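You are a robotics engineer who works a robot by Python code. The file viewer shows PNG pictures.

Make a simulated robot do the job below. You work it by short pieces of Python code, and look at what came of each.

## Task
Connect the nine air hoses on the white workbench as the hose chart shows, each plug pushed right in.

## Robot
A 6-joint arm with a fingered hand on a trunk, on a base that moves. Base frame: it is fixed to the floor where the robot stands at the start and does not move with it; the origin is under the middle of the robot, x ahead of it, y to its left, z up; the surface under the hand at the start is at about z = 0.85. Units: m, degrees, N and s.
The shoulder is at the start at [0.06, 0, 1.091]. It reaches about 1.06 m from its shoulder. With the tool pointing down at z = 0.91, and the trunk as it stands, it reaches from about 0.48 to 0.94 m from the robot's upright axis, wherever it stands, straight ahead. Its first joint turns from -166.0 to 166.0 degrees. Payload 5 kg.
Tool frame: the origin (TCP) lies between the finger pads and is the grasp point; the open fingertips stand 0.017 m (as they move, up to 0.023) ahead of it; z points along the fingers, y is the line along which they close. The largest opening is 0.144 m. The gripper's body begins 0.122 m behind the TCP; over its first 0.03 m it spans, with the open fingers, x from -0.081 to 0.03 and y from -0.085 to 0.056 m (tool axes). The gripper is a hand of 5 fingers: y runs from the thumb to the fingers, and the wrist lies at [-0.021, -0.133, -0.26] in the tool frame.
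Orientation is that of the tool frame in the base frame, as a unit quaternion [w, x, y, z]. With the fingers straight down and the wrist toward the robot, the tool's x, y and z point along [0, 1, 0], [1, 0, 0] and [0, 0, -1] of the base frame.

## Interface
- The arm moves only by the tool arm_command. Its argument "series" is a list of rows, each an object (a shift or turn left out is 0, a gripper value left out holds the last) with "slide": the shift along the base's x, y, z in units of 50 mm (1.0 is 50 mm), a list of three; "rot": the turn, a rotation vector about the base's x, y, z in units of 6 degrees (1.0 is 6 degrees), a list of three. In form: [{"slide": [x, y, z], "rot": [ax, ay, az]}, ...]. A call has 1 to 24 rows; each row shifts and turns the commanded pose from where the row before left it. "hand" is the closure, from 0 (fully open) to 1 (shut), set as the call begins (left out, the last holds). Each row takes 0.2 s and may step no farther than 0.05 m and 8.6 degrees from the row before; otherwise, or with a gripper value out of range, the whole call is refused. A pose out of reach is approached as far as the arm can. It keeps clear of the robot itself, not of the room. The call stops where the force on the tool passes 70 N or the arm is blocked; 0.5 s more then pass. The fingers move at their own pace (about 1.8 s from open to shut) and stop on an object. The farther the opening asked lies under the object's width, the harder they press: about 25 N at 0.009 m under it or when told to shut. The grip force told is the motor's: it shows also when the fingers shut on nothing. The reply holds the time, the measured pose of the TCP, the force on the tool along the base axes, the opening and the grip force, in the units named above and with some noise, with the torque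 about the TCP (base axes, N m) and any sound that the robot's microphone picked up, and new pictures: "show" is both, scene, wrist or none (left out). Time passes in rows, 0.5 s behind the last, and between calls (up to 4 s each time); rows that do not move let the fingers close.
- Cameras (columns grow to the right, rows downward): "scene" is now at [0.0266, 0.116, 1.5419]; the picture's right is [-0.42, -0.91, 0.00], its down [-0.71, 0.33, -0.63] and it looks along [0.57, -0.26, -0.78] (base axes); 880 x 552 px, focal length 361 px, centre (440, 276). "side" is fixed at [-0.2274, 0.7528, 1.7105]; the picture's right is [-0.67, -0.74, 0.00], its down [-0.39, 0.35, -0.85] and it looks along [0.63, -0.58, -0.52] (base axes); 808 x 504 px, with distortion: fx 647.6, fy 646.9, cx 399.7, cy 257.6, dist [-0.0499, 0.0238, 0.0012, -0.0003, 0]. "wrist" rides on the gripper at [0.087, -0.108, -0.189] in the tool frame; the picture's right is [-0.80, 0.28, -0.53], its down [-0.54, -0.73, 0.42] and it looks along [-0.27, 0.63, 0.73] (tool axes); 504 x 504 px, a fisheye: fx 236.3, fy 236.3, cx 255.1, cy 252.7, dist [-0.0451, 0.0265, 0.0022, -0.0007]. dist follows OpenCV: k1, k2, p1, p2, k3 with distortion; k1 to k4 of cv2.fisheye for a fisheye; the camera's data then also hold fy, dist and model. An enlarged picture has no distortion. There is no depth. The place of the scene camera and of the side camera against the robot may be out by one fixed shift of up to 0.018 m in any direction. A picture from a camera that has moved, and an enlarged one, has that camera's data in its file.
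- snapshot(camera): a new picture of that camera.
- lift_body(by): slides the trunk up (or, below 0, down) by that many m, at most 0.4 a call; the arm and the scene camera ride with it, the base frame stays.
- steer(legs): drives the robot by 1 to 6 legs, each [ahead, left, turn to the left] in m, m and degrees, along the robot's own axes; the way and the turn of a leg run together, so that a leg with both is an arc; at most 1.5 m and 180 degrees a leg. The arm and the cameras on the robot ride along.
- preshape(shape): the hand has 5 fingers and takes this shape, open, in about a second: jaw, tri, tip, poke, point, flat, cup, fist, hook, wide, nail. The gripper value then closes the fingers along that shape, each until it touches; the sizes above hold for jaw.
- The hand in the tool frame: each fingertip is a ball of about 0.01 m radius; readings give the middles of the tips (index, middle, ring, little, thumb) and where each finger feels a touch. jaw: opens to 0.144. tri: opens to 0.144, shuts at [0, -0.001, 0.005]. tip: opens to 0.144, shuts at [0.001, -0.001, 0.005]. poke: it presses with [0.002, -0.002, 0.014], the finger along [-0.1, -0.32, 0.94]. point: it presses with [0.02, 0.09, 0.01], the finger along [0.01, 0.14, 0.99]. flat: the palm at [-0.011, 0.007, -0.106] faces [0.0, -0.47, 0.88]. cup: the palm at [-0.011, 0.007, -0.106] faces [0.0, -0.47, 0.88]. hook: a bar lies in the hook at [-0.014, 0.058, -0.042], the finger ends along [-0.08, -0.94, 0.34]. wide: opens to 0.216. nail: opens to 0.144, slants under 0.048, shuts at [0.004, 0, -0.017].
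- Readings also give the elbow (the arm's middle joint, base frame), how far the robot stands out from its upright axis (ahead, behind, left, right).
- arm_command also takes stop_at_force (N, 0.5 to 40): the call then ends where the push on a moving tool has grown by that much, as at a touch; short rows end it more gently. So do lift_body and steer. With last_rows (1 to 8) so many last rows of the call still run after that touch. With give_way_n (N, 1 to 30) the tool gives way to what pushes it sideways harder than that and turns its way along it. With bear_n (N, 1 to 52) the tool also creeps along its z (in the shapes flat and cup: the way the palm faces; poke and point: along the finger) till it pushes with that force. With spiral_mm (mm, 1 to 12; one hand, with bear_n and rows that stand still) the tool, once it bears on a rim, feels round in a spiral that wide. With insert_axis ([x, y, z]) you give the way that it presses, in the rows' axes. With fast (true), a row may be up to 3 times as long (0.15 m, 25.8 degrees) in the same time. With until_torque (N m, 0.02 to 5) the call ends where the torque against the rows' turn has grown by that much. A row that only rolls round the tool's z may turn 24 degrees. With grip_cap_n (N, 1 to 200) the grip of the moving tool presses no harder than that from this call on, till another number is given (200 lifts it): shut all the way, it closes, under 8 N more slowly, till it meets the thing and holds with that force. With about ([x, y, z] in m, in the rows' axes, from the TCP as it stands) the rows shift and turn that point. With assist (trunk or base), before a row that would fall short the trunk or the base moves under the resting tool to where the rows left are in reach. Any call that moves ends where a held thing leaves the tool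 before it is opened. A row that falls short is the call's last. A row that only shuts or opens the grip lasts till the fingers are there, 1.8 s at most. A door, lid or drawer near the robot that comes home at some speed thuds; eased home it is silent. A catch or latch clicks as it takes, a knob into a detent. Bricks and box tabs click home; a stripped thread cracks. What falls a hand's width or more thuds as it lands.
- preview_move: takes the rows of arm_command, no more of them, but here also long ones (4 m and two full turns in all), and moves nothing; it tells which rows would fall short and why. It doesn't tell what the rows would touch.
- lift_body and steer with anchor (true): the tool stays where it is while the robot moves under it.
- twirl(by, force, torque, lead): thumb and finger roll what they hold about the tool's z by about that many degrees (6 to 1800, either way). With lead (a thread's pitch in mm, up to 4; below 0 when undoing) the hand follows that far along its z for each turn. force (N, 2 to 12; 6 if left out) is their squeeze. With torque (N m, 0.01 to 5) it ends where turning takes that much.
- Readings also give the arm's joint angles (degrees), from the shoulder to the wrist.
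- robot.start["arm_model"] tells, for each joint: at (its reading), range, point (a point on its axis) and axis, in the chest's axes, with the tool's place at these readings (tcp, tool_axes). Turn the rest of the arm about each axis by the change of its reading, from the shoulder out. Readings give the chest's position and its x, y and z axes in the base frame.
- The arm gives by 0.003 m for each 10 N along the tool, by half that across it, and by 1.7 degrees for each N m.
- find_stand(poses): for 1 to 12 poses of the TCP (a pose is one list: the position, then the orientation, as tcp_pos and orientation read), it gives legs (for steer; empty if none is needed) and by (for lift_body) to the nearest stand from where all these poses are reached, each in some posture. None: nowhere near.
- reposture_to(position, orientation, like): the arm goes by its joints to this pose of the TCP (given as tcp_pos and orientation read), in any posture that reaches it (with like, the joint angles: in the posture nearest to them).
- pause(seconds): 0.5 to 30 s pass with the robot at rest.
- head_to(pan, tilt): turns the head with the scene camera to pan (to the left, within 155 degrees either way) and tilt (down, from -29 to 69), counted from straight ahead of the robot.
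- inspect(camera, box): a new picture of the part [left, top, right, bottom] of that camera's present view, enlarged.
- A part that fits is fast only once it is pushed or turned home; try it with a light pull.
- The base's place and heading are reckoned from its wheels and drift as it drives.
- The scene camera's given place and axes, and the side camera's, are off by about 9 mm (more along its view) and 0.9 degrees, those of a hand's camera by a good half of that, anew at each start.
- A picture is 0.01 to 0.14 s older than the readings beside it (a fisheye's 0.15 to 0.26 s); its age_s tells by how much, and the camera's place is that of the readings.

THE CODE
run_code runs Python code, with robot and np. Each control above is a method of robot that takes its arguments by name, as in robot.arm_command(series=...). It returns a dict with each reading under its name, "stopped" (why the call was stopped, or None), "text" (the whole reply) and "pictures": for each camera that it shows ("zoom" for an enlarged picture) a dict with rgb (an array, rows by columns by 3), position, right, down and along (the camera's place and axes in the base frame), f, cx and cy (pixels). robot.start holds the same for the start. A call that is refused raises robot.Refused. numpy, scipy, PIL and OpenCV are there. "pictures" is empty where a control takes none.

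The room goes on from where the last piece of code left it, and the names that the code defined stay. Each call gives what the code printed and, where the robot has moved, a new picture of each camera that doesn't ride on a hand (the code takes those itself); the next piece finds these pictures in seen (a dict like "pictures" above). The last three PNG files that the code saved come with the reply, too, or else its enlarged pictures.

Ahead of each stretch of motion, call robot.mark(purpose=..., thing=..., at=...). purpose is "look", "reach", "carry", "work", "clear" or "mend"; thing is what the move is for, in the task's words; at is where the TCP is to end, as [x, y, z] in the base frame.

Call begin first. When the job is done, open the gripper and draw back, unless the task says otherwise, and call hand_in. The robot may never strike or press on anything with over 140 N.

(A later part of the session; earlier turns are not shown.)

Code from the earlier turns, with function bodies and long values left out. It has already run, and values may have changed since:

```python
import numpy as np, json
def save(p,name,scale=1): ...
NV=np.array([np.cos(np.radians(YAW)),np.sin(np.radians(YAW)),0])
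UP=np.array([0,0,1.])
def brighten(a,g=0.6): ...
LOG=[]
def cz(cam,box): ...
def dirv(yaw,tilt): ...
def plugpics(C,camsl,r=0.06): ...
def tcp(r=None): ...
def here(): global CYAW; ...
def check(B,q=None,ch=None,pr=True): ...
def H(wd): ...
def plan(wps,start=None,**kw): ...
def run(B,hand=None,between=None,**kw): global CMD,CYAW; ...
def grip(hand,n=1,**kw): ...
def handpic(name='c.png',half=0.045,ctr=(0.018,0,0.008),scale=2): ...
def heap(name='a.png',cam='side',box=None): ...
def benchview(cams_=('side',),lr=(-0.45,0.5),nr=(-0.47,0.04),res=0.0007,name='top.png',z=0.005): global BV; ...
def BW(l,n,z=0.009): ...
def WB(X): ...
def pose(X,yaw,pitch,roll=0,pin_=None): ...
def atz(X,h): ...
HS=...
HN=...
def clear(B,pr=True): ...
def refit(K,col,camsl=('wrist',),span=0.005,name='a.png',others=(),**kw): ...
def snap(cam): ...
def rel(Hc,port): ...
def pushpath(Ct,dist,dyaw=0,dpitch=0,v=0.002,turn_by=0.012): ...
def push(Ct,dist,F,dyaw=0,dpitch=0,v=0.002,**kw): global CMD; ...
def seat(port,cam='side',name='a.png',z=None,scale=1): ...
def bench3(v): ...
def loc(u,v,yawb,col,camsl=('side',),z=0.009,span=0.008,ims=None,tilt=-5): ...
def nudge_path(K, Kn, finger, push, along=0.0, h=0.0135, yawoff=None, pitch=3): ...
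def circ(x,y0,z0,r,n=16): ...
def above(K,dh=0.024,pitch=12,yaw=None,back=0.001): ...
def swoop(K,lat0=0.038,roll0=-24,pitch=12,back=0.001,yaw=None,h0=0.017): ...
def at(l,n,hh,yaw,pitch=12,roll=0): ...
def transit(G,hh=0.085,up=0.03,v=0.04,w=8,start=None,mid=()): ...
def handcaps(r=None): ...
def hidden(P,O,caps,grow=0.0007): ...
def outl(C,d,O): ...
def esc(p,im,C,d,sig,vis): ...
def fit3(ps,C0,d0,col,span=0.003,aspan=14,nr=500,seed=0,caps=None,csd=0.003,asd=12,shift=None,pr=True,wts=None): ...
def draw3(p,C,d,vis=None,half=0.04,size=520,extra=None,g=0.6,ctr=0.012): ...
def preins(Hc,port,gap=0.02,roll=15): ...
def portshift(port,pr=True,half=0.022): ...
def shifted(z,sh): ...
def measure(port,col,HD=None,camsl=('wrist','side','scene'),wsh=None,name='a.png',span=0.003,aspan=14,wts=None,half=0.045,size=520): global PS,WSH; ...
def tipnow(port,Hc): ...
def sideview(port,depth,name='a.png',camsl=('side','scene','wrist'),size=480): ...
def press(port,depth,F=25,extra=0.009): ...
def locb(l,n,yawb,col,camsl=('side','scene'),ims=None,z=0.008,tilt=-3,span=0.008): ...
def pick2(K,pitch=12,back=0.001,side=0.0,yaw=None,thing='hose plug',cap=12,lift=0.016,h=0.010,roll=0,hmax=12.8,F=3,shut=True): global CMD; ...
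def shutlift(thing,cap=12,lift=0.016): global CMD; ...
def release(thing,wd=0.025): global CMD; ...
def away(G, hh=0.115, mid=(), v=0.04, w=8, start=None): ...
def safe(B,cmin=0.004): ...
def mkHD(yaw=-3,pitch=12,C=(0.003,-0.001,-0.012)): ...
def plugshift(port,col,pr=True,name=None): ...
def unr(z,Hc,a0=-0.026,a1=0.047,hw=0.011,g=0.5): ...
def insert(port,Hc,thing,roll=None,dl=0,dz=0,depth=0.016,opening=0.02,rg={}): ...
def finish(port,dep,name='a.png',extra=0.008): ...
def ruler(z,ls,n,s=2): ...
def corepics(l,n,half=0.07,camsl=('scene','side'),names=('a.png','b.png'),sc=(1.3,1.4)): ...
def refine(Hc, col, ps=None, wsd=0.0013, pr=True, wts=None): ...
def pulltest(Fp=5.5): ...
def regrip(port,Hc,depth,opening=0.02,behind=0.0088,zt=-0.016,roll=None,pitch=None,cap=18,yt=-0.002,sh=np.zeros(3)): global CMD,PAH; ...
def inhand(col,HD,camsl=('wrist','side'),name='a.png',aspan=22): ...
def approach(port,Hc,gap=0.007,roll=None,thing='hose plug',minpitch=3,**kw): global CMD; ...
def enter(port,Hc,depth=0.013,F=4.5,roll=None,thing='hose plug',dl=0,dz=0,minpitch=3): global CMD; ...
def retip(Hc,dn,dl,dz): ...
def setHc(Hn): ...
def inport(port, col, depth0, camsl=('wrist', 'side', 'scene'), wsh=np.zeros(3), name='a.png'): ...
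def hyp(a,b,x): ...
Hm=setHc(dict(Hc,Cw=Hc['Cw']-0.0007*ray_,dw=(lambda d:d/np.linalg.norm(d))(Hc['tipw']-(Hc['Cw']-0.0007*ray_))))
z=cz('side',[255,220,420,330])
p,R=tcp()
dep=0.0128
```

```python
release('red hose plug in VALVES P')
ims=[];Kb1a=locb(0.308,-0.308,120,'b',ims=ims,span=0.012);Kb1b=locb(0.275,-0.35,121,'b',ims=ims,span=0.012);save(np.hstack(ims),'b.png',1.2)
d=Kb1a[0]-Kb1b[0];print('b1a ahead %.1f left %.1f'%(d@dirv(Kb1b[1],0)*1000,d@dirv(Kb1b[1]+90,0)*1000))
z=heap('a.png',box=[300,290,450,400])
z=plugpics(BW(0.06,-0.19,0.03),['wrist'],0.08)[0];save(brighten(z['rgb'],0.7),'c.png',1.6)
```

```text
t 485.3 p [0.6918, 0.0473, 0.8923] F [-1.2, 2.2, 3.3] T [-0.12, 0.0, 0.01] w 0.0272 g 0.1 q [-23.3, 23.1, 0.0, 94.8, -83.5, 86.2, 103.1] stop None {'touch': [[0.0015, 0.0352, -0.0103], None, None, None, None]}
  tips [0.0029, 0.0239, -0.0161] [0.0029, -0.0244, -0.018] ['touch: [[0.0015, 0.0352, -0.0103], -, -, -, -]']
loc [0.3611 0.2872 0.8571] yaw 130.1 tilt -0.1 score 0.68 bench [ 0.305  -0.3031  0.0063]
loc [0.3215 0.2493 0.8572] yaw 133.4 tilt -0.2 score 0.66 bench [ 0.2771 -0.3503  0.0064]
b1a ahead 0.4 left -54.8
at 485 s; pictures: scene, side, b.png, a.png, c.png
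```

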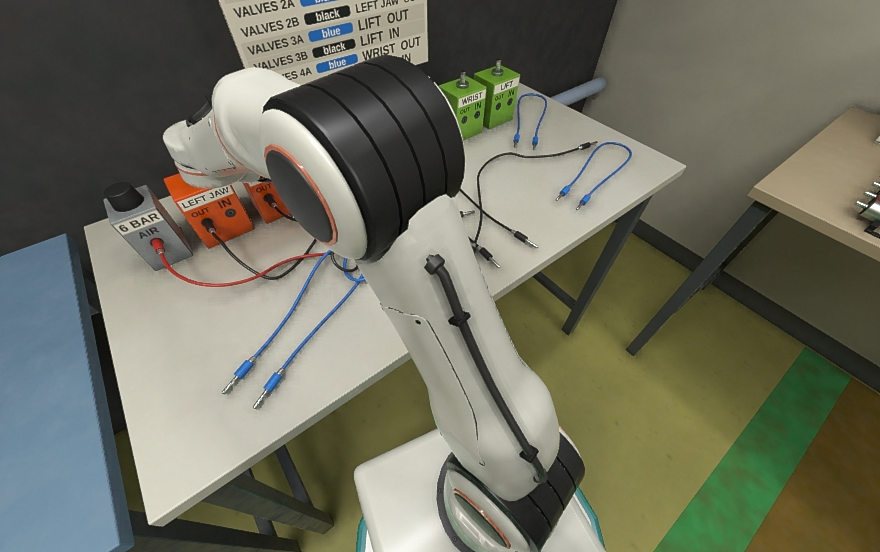

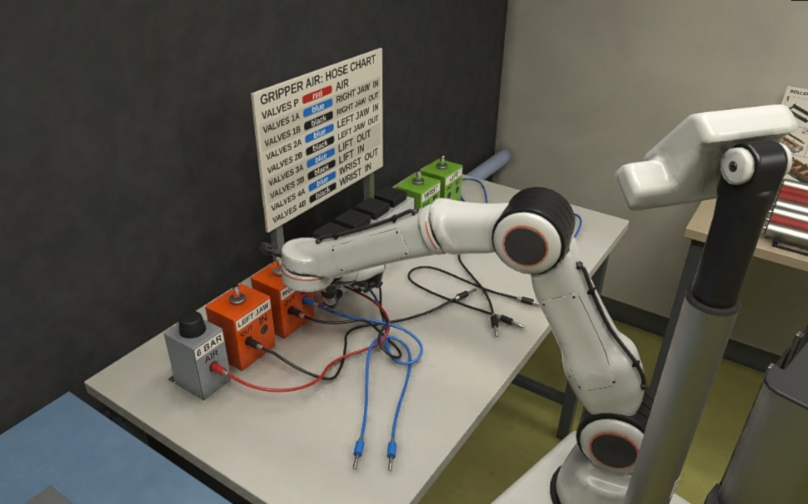

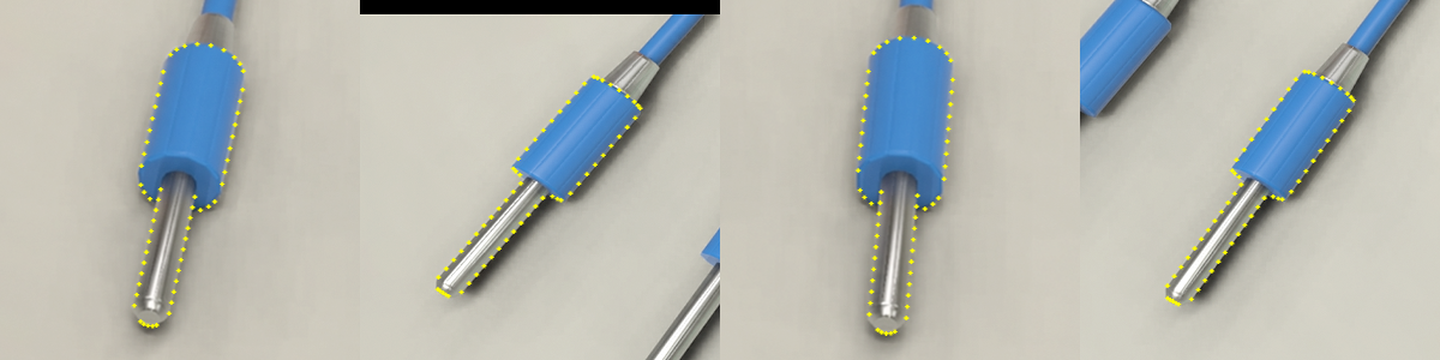

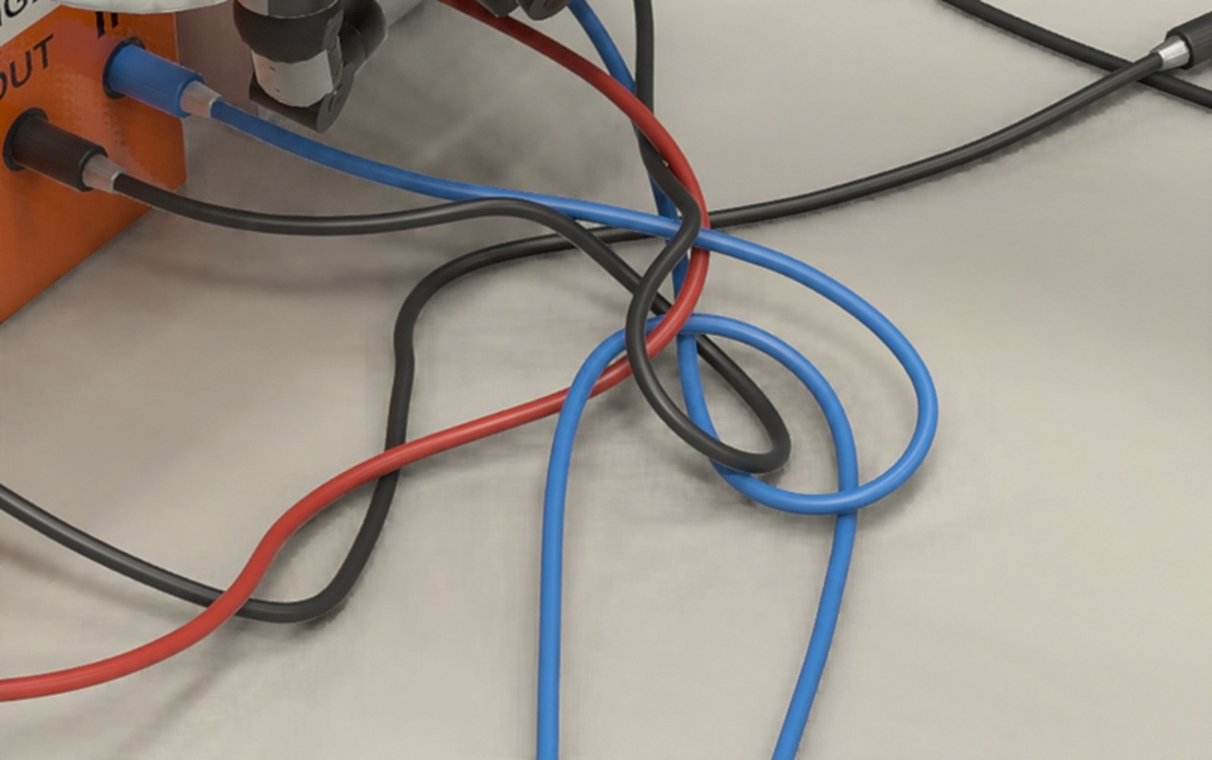

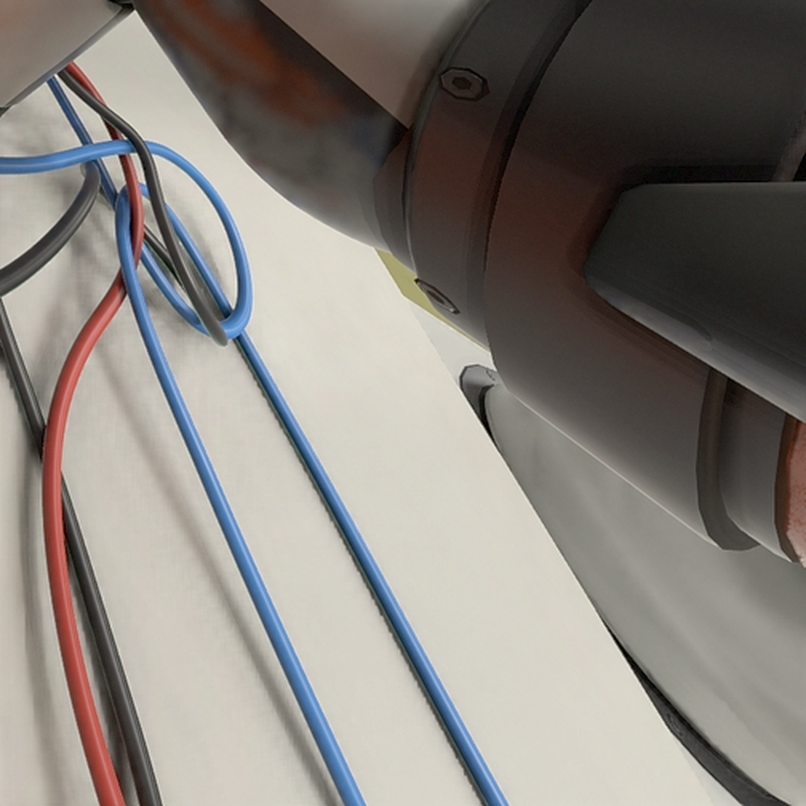

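```python
Ga=pose(atz(Kb1b[0]-0.004*dirv(Kb1b[1],0),0.04),Kb1b[1]-11,12,0)
m=here()
W=[m+np.r_[-0.003*NV+0.016*UP,0,0,0],m+np.r_[-0.025*NV+0.05*UP,3,0,4],at(0.09,-0.15,0.15,45,12,6),at(0.22,-0.26,0.13,95,12,14),at(0.272,-0.335,0.08,118,12,5),Ga+[0,0,0.012,0,0,0],Ga]
B=plan(W,v=0.04,w=8);ok=safe(B);_,Q=check(B,pr=False)
Wsw=[at(0.25,-0.37,0.05,140,12,4),at(0.12,-0.42,0.07,178,12,10),at(-0.04,-0.39,0.08,205,13,16),at(-0.165,-0.28,0.08,211,14,20),at(-0.205,-0.16,0.06,209,14,20),at(-0.205,-0.14,0.036,208,14,20),at(-0.205,-0.138,0.026,208,14,20)]
B2=plan(Wsw,start=Ga,v=0.025,w=6);check(B2,q=Q[-1]);clear(B2)
if ok:
    robot.mark(purpose='reach',thing='blue hose plug for VALVES 2A',at=Ga[:3].tolist())
    r=run(B)
    Kb1b=refit(Kb1b,'b')
    seat('P',name='b.png',scale=0.7);
```

```text
rows 18 end q [-30. -35.   0. 149.  13.  35. -23.] err 0.0000 margins [133.  49.  -2.  80.  76.  69.] j6min 35 maxstep 11.0 wrist n max -0.113
  clearance to boxes [('thenar', 23), ('thTip', 25), ('thIP', 26)] to bench [('thIP', 30), ('thTip', 30)]
PREVIEW: would fall short: row 17 (row 17: the arm would meet the robot's body; short by 0.025 m and 6.0 degrees; no clear posture reaches the last pose from here; it does with the base -0.071 m ahead and 0.071 to the left; it does with the tool turned by [-8.0, 12.0, 3.0] degrees about the base axes; with assist the robot looks for a place from which the rows are in reach)
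rows 31 end q [  14.   46.    0.   52.  -40.  127. -171.] err 0.0000 margins [134.  49.  -2. 122.  34.  -2.] j6min 35 maxstep 13.0 wrist n max -0.046
  clearance to boxes [('lit2', 52), ('flange', 62), ('lit', 62)] to bench [('ixDIP', 7), ('ixTip', 9)]
at 485 s; pictures: scene, side
```

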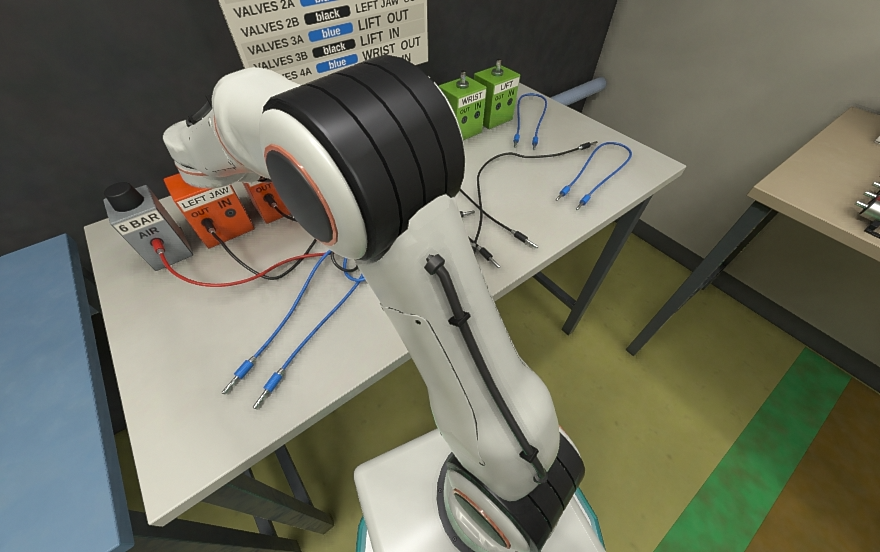

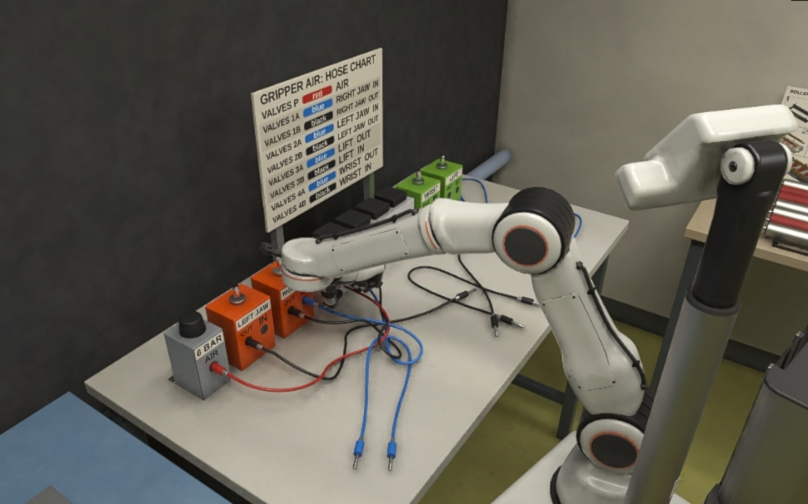

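```python
Ga=pose(atz(Kb1b[0]+0.001*dirv(Kb1b[1],0),0.04),Kb1b[1]+12,12,2)
W=[m+np.r_[-0.003*NV+0.016*UP,0,0,0],m+np.r_[-0.025*NV+0.05*UP,3,0,4],at(0.09,-0.15,0.15,50,12,8),at(0.21,-0.255,0.13,110,12,16),at(0.272,-0.335,0.08,140,12,7),Ga+[0,0,0.012,0,0,0],Ga]
B=plan(W,v=0.04,w=8);ok=safe(B);_,Q=check(B,pr=False)
Wsw=[at(0.25,-0.372,0.05,158,12,6),at(0.12,-0.415,0.07,185,12,11),at(-0.04,-0.385,0.08,205,13,16),at(-0.165,-0.28,0.08,208,14,20),at(-0.205,-0.16,0.06,205,14,20),at(-0.205,-0.14,0.036,205,14,20),at(-0.205,-0.138,0.026,205,14,20)]
B2=plan(Wsw,start=Ga,v=0.025,w=6);check(B2,q=Q[-1]);clear(B2)
if ok:
    robot.mark(purpose='reach',thing='blue hose plug for VALVES 2A',at=Ga[:3].tolist())
    r=run(B)
    Kb1b=refit(Kb1b,'b')
    seat('P',name='b.png',scale=0.7);
```

```text
rows 21 end q [-23. -24.   0. 142.  27.  52. -67.] err 0.0000 margins [140.  58.   5.  80.  76.  69.] j6min 52 maxstep 14.0 wrist n max -0.113
  clearance to boxes [('thenar', 23), ('thTip', 25), ('thIP', 26)] to bench [('ixTip', 30), ('thTip', 31)]
PREVIEW: every row is in reach
rows 30 end q [  15.   46.    0.   52.  -39.  127. -168.] err 0.0000 margins [141.  60.   5. 123.  34.   1.] j6min 52 maxstep 8.0 wrist n max -0.048
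  clearance to boxes [('lit2', 50), ('lit', 58), ('flange', 62)] to bench [('ixDIP', 7), ('ixTip', 9)]
t 490.0 p [0.3193, 0.2474, 0.8743] F [-0.2, -0.4, -0.7] T [0.02, 0.0, -0.04] w 0.026 g 0.0 q [-22.3, -24.3, 0.0, 141.4, 25.4, 52.5, -66.2] stop None {}
  err mm [-1.7 -3.   0.5] deg [-0.2   0.32  0.91]
refit [0.3213 0.2504 0.8572] 133.8 1.2 score 0.54 moved mm [-0.2  1.1  0. ] bench [ 0.2782 -0.3502  0.0064]
at 490 s; pictures: scene, side, a.png, b.png
```

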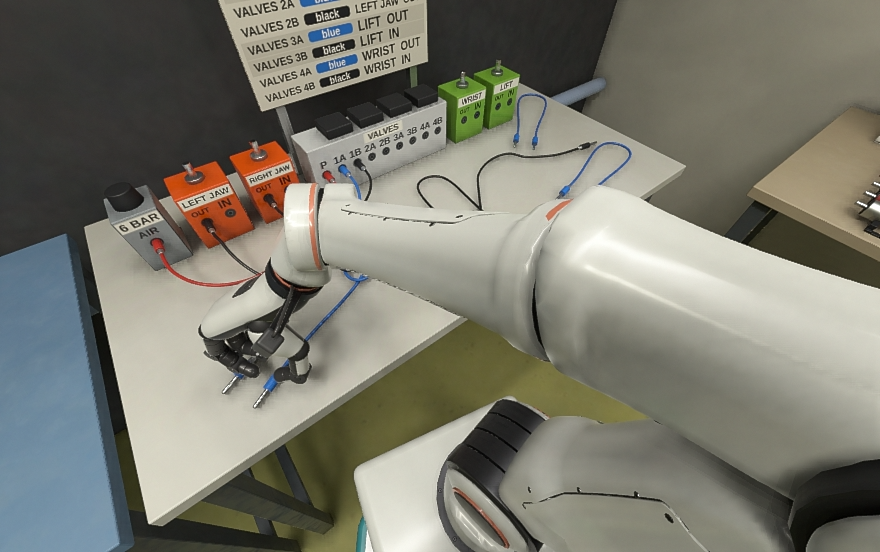

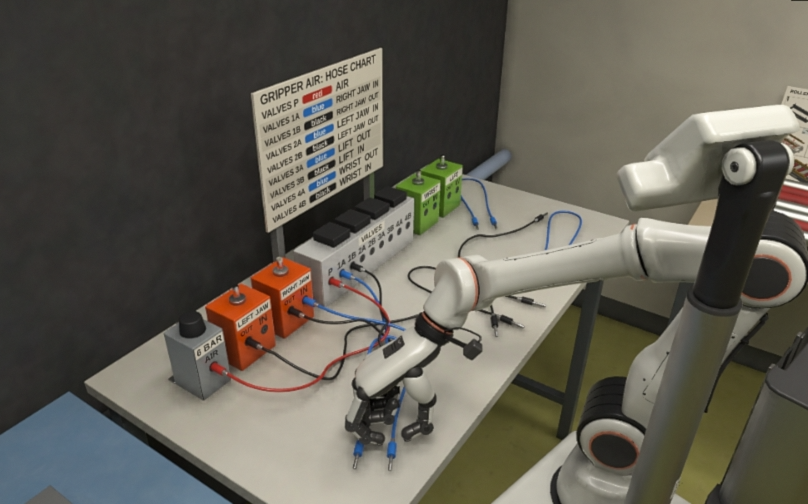

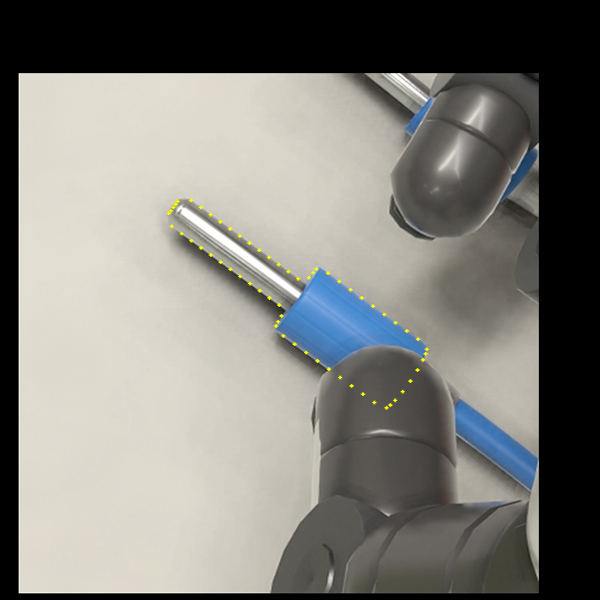

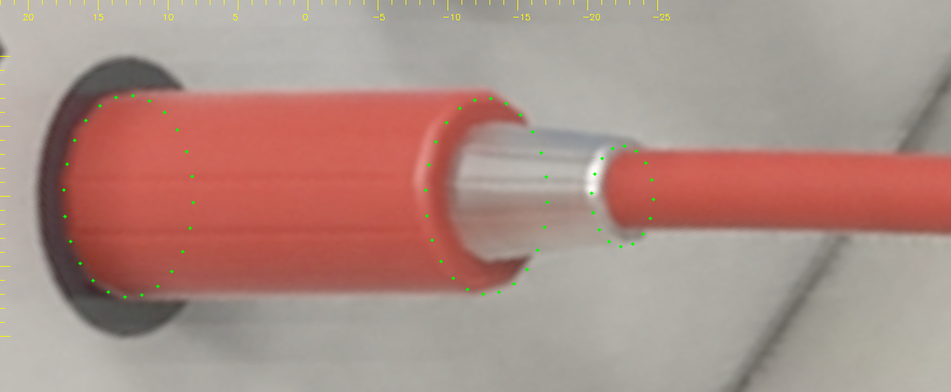

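```python
Gp=pose(atz(Kb1b[0],0.006),146.5,12,0.5)
if safe(plan([Gp],v=0.01)):
    ok=pick2(Kb1b,back=-0.001,side=0.0015,yaw=146.5,roll=0.5,thing='blue hose plug for VALVES 2A')
    handpic('b.png',half=0.04,ctr=(0.012,-0.005,-0.012),scale=1)
```

```text
rows 5 end q [-22. -21.   0. 145.  36.  47. -76.] err 0.0000 margins [142.  60.   2. 128. 112.  96.] j6min 47 maxstep 3.0 wrist n max -0.392
  clearance to boxes [('lit', 254), ('ring', 269), ('mid', 281)] to bench [('thTip', -4), ('thIP', -4)]
PREVIEW: every row is in reach
t 492.4 p [0.3177, 0.2502, 0.8443] F [0.2, 0.0, 1.1] T [0.01, -0.01, 0.01] w 0.0263 g 0.2 q [-21.6, -22.2, 0.0, 145.1, 34.3, 47.7, -75.4] stop stopped in row 9: the force on the tool changed by as much as was asked; the commanded pose now lies on the row's line, as far along as the tool got {'touch': [[-0.0032, 0.0163, -0.0063], None, None, None, None]}
  >> ['touch: [[-0.0032, 0.0163, -0.0063], -, -, -, -]']
  tip heights [10.0, 12.1] pinch off [-2.4 -0.4]
t 494.1 p [0.318, 0.2505, 0.8439] F [1.4, -0.2, 2.6] T [-0.01, -0.01, -0.01] w 0.01 g 5.3 q [-21.6, -22.1, 0.0, 145.1, 34.5, 47.6, -75.5] stop None {'touch': [[0.0036, 0.0071, -0.012], None, None, None, [0.0007, -0.0087, -0.0155]]}
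  tips [0.0054, 0.0141, -0.0164] [0.0029, -0.0181, -0.0169] ['touch: [[0.0036, 0.0071, -0.012], -, -, -, [0.0007, -0.0087, -0.0155]]']
t 495.5 p [0.3201, 0.2505, 0.857] F [0.7, 0.1, -0.1] T [0.06, -0.05, -0.01] w 0.0089 g 5.5 q [-21.6, -23.2, 0.0, 143.7, 31.7, 49.8, -73.3] stop None {'touch': [[0.0056, 0.0063, -0.0143], None, None, None, [0.0014, -0.0094, -0.0155]]}
  >> ['touch: [[0.0056, 0.0063, -0.0143], -, -, -, [0.0014, -0.0094, -0.0155]]']
  err mm [ 2.1  0.  -2.9] deg [ 0.11 -0.11 -0.04]
at 496 s; pictures: scene, side, a.png, b.png
```

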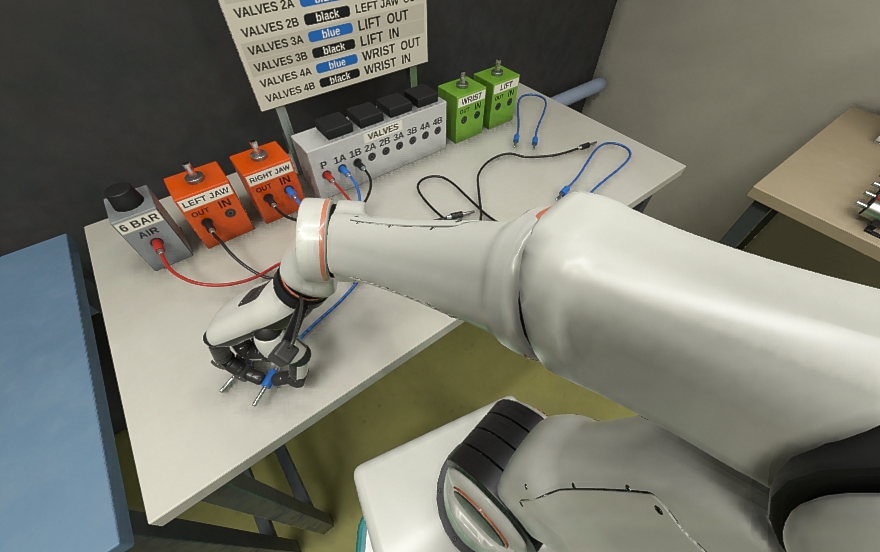

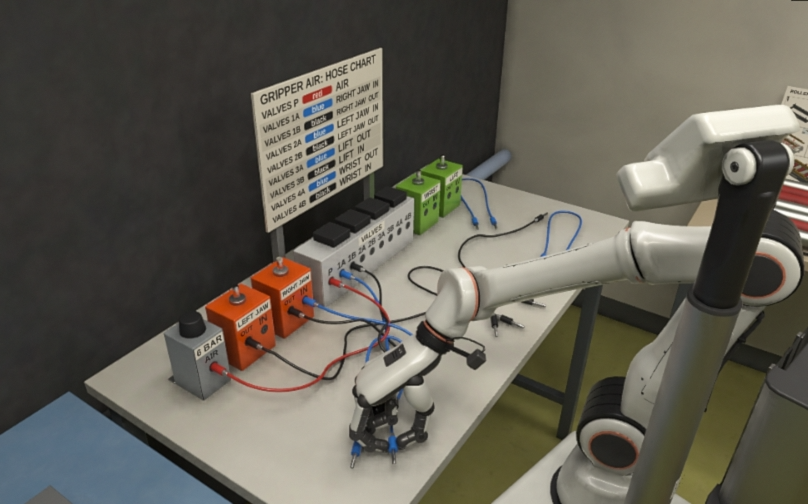

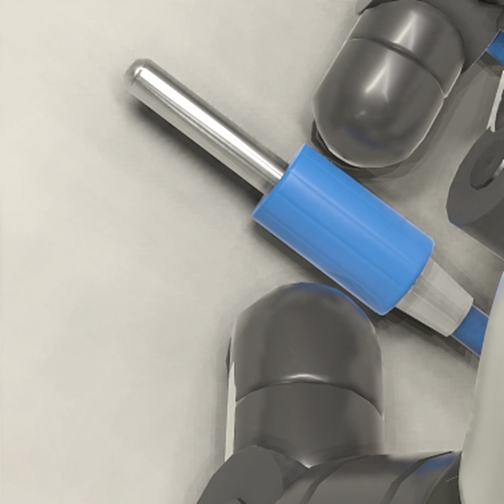

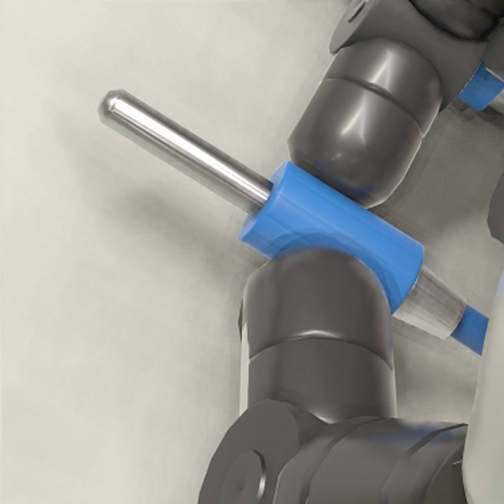

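```python
Wsw=[at(0.25,-0.372,0.045,158,13,6),at(0.12,-0.412,0.06,185,13,11),at(-0.04,-0.38,0.07,205,14,16),at(-0.155,-0.28,0.072,208,15,20),at(-0.2,-0.165,0.058,205,14,20),at(-0.203,-0.142,0.036,205,14,20),at(-0.203,-0.14,0.026,205,14,20)]
B=plan(Wsw,v=0.024,w=5)
if safe(B):
    robot.mark(purpose='carry',thing='blue hose tail, swung to the right',at=Wsw[-1][:3].tolist())
    r=run(B,grip_cap_n=14)
    o=benchview(('side',),(-0.35,0.42),(-0.46,0.03),0.0006)
    handpic('b.png',half=0.06,ctr=(0,0,-0.012),scale=1)
```

```text
rows 31 end q [  15.   46.    0.   53.  -38.  126. -168.] err 0.0000 margins [142.  60.   3. 124.  36.   3.] j6min 50 maxstep 7.0 wrist n max -0.050
  clearance to boxes [('lit2', 52), ('lit', 60), ('flange', 63)] to bench [('ixDIP', 7), ('ixTip', 9)]
PREVIEW: every row is in reach
t 499.2 p [0.3613, -0.061, 0.9026] F [0.1, 1.0, -1.6] T [-0.07, 0.05, 0.0] w 0.0075 g 6.7 q [12.0, -3.4, 0.0, 116.1, -24.2, 109.6, -157.7] stop None {'touch': [[0.0048, 0.0061, -0.0139], None, None, None, [0.0017, -0.0082, -0.0144]]}
  >> ['touch: [[0.0048, 0.0061, -0.0139], -, -, -, [0.0017, -0.0082, -0.0144]]']
t 502.6 p [0.639, -0.1754, 0.8611] F [-0.8, -1.3, 4.3] T [0.05, -0.04, 0.01] w 0.0067 g 14.0 q [14.9, 46.1, 0.0, 52.2, -38.6, 127.1, -168.0] stop None {'touch': [[0.0034, 0.005, -0.0119], None, None, None, [0.0048, -0.0093, -0.0113]]}
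  >> ['touch: [[0.0034, 0.005, -0.0119], -, -, -, [0.0048, -0.0093, -0.0113]]']
  err mm [ 1.8 -0.6  0.6] deg [-0.21 -0.32 -0.2 ]
at 507 s; pictures: scene, side, top0.png, b.png
```

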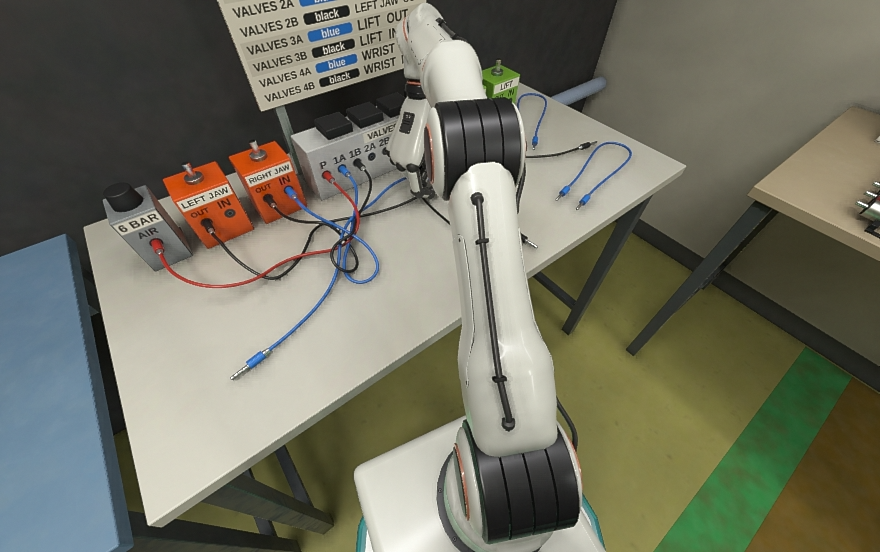

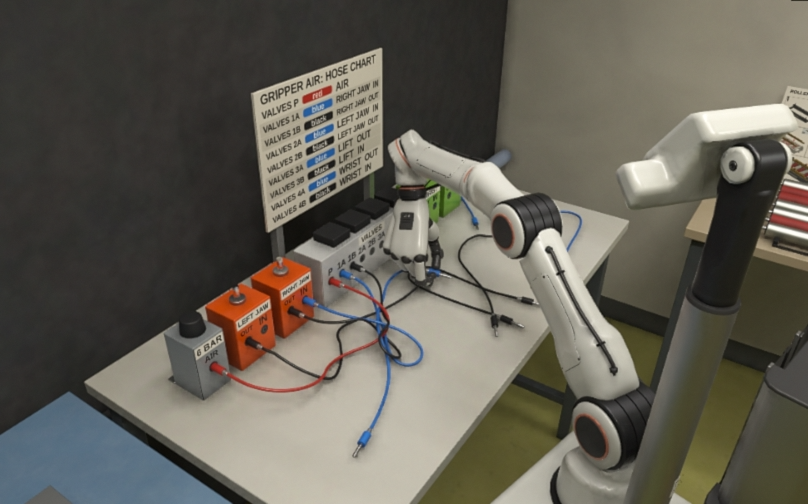

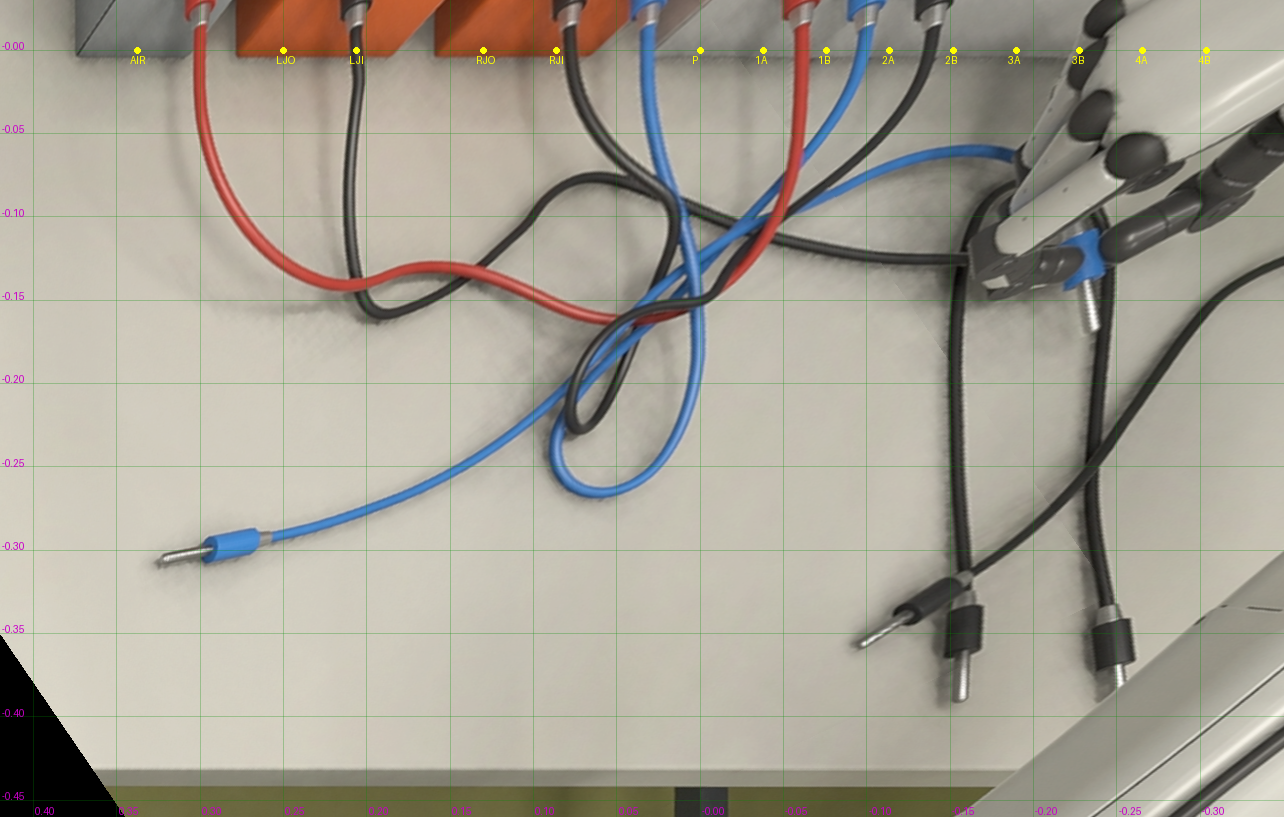

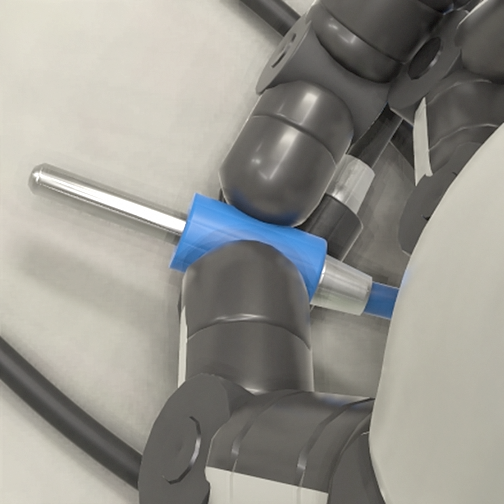

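```python
corepics(-0.1,-0.12,half=0.11,names=('a.png','b.png'),sc=(1.2,1.3))
```

```text
at 509 s; pictures: a.png, b.png
```

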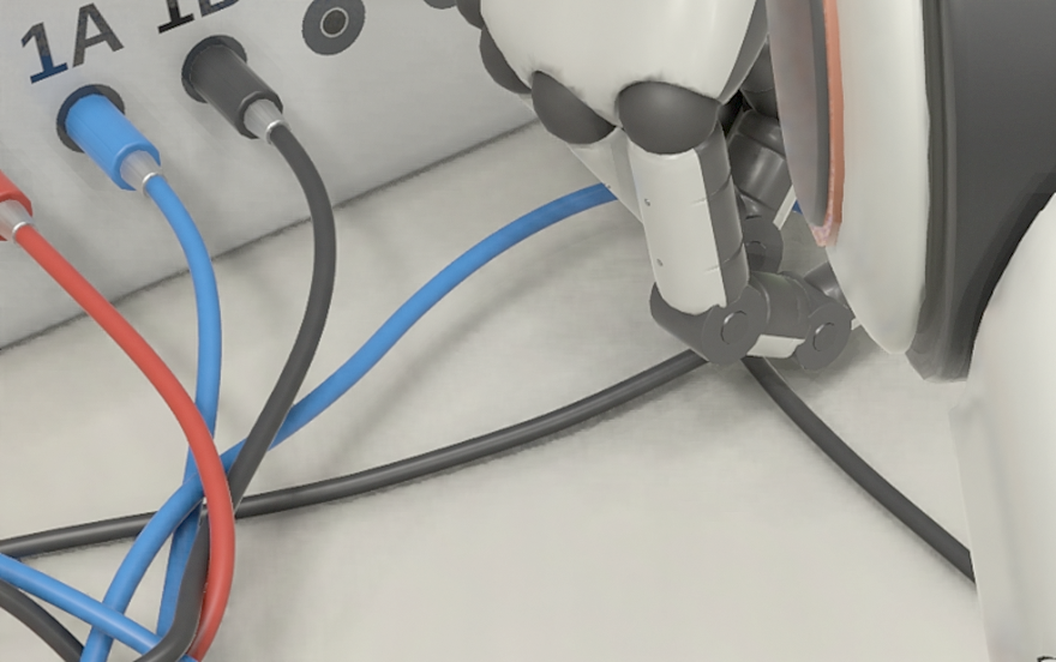

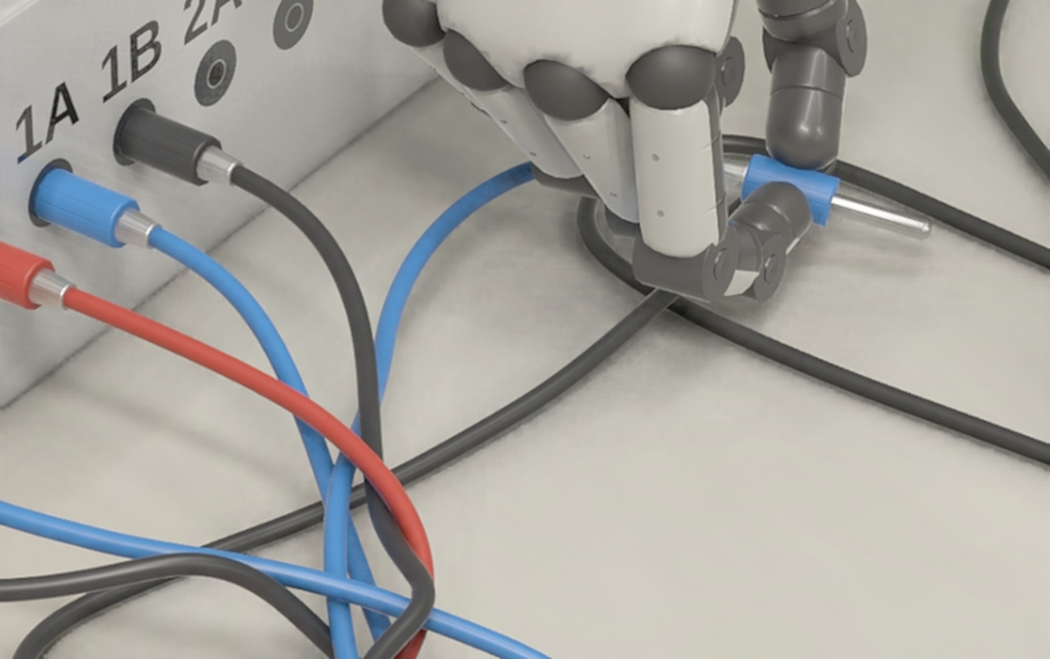

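```python
CMD=None
W=[at(-0.203,-0.145,0.05,204,14,20),at(-0.203,-0.205,0.048,208,14,20),at(-0.203,-0.218,0.027,210,14,20)]
B=plan(W,v=0.02,w=5)
if safe(B):
    robot.mark(purpose='mend',thing='blue hose tail, moved off the black plug',at=W[-1][:3].tolist())
    r=run(B)
    corepics(-0.17,-0.18,half=0.1,names=('a.png','b.png'),sc=(1.0,1.1))
    handpic('c.png',half=0.07,ctr=(0,0,-0.0),scale=1)
```

```text
rows 7 end q [  17.   31.    0.   76.  -34.  114. -169.] err 0.0000 margins [147.  72.  50. 124.  35.   3.] j6min 114 maxstep 6.0 wrist n max -0.049
  clearance to boxes [('lit2', 51), ('lit', 59), ('flange', 63)] to bench [('ixDIP', 8), ('ixTip', 10)]
PREVIEW: every row is in reach
t 511.6 p [0.5609, -0.1922, 0.8608] F [-0.5, -0.1, 0.6] T [0.02, 0.01, -0.02] w 0.006 g 6.1 q [17.4, 31.6, 0.0, 75.8, -34.4, 114.4, -168.8] stop None {'touch': [[-0.0002, 0.0059, -0.0094], None, None, None, [0.0016, -0.0077, -0.0137]]}
  >> ['touch: [[-0.0002, 0.0059, -0.0094], -, -, -, [0.0016, -0.0077, -0.0137]]']
  err mm [-0.7  0.2 -0.7] deg [ 0.11  0.31 -0.14]
at 512 s; pictures: scene, side, a.png, b.png, c.png
```

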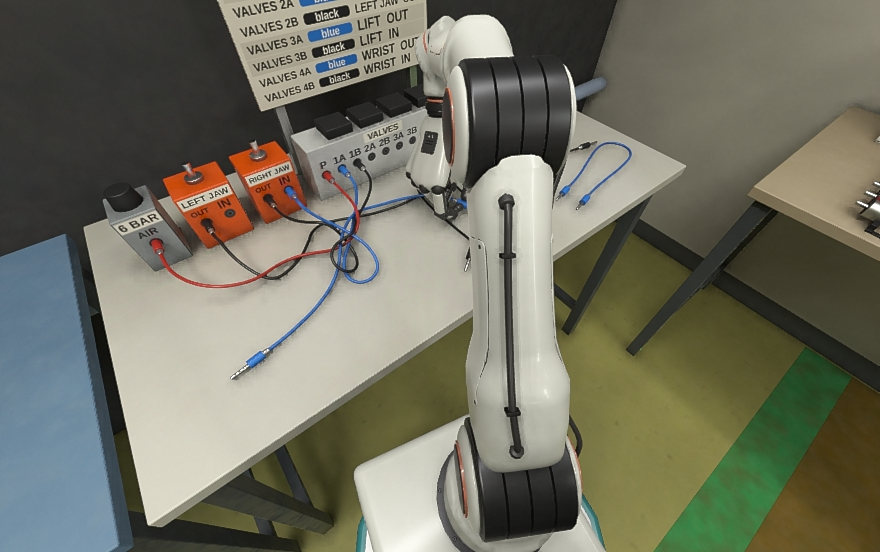

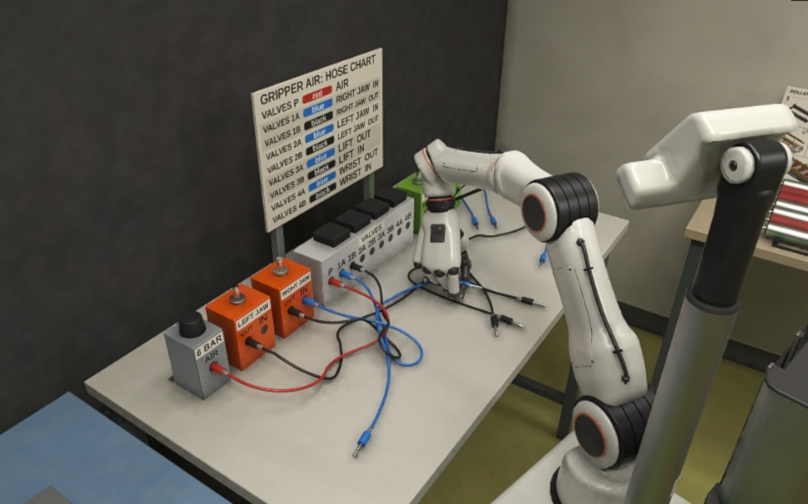

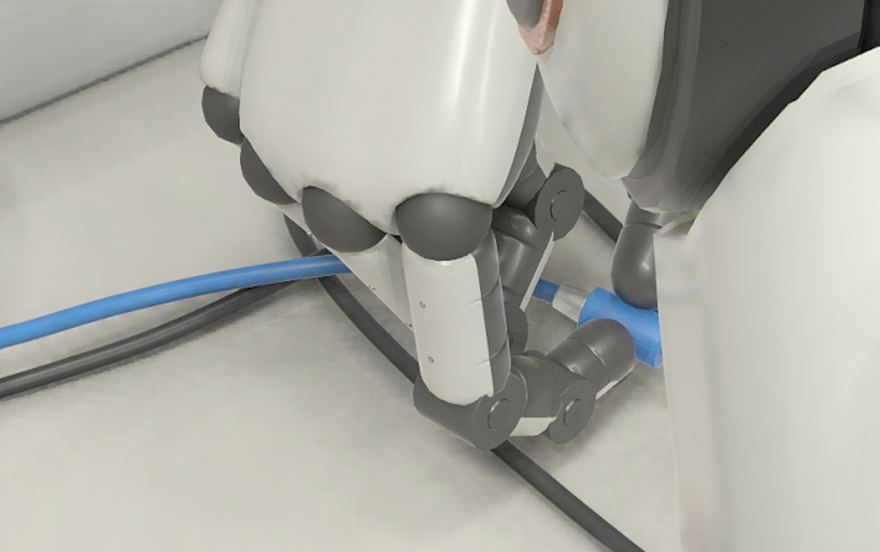

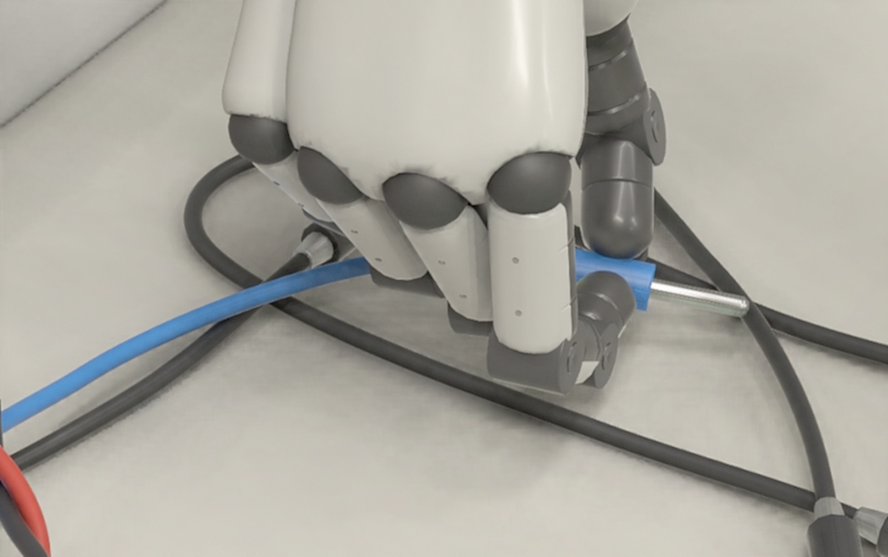

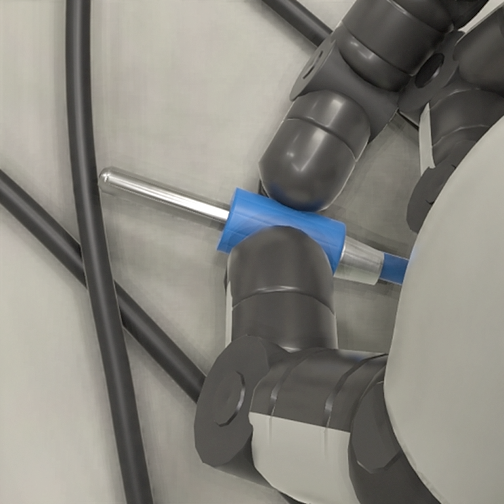

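```python
m=here();robot.mark(purpose='clear',thing='blue hose tail',at=(m[:3]+[0,0,0.04]).tolist())
grip(H(0.025),n=1,grip_cap_n=200);CMD=None
handpic('c.png',half=0.07,ctr=(0,0,-0.0),scale=1)
ims=[];Kb1a=locb(0.282,-0.298,102,'b',ims=ims,span=0.012);save(np.hstack(ims),'b.png',1.2)
m=here();Ga=pose(atz(Kb1a[0],0.04),Kb1a[1],12,0)
W=[m+[0,0,0.03,-6,0,0],at(-0.14,-0.255,0.10,192,13,15),at(0.05,-0.30,0.115,160,12,12),at(0.235,-0.30,0.095,Kb1a[1]+10,12,5),Ga+[0,0,0.014,0,0,0],Ga]
B=plan(W,v=0.04,w=8);ok=safe(B)
Gp=pose(atz(Kb1a[0],0.006),Kb1a[1],12,0);safe(plan(W+[Gp],v=0.04,w=8))
corepics(0.1,-0.17,half=0.11,camsl=('scene',),names=('a.png',),sc=(1.1,))
```

```text
t 513.3 p [0.5611, -0.1921, 0.8608] F [0.7, 1.0, 0.0] T [0.04, -0.01, -0.03] w 0.0246 g 0.1 q [17.4, 31.6, 0.0, 75.7, -34.4, 114.5, -168.9] stop None {}
  tips [0.0036, 0.0226, -0.0154] [0.0034, -0.0233, -0.0182] []
loc [0.3715 0.2633 0.8571] yaw 113.1 tilt -2.0 score 0.70 bench [ 0.2793 -0.2984  0.0064]
rows 16 end q [-33. -26.   0. 144.   1.  28.   1.] err 0.0000 margins [131.  56.   3. 129.  41.   3.] j6min 28 maxstep 24.0 wrist n max -0.125
  clearance to boxes [('flange', 129), ('lit2', 131), ('wrist', 140)] to bench [('ixDIP', 7), ('ixTip', 10)]
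PREVIEW: every row is in reach
rows 17 end q [-33. -23.   0. 147.   5.  21.   0.] err 0.0000 margins [131.  56.   0. 129.  41.   3.] j6min 21 maxstep 24.0 wrist n max -0.125
  clearance to boxes [('flange', 129), ('lit2', 131), ('wrist', 140)] to bench [('thIP', -4), ('thTip', -4)]
PREVIEW: every row is in reach
at 513 s; pictures: scene, side, c.png, b.png, a.png
```

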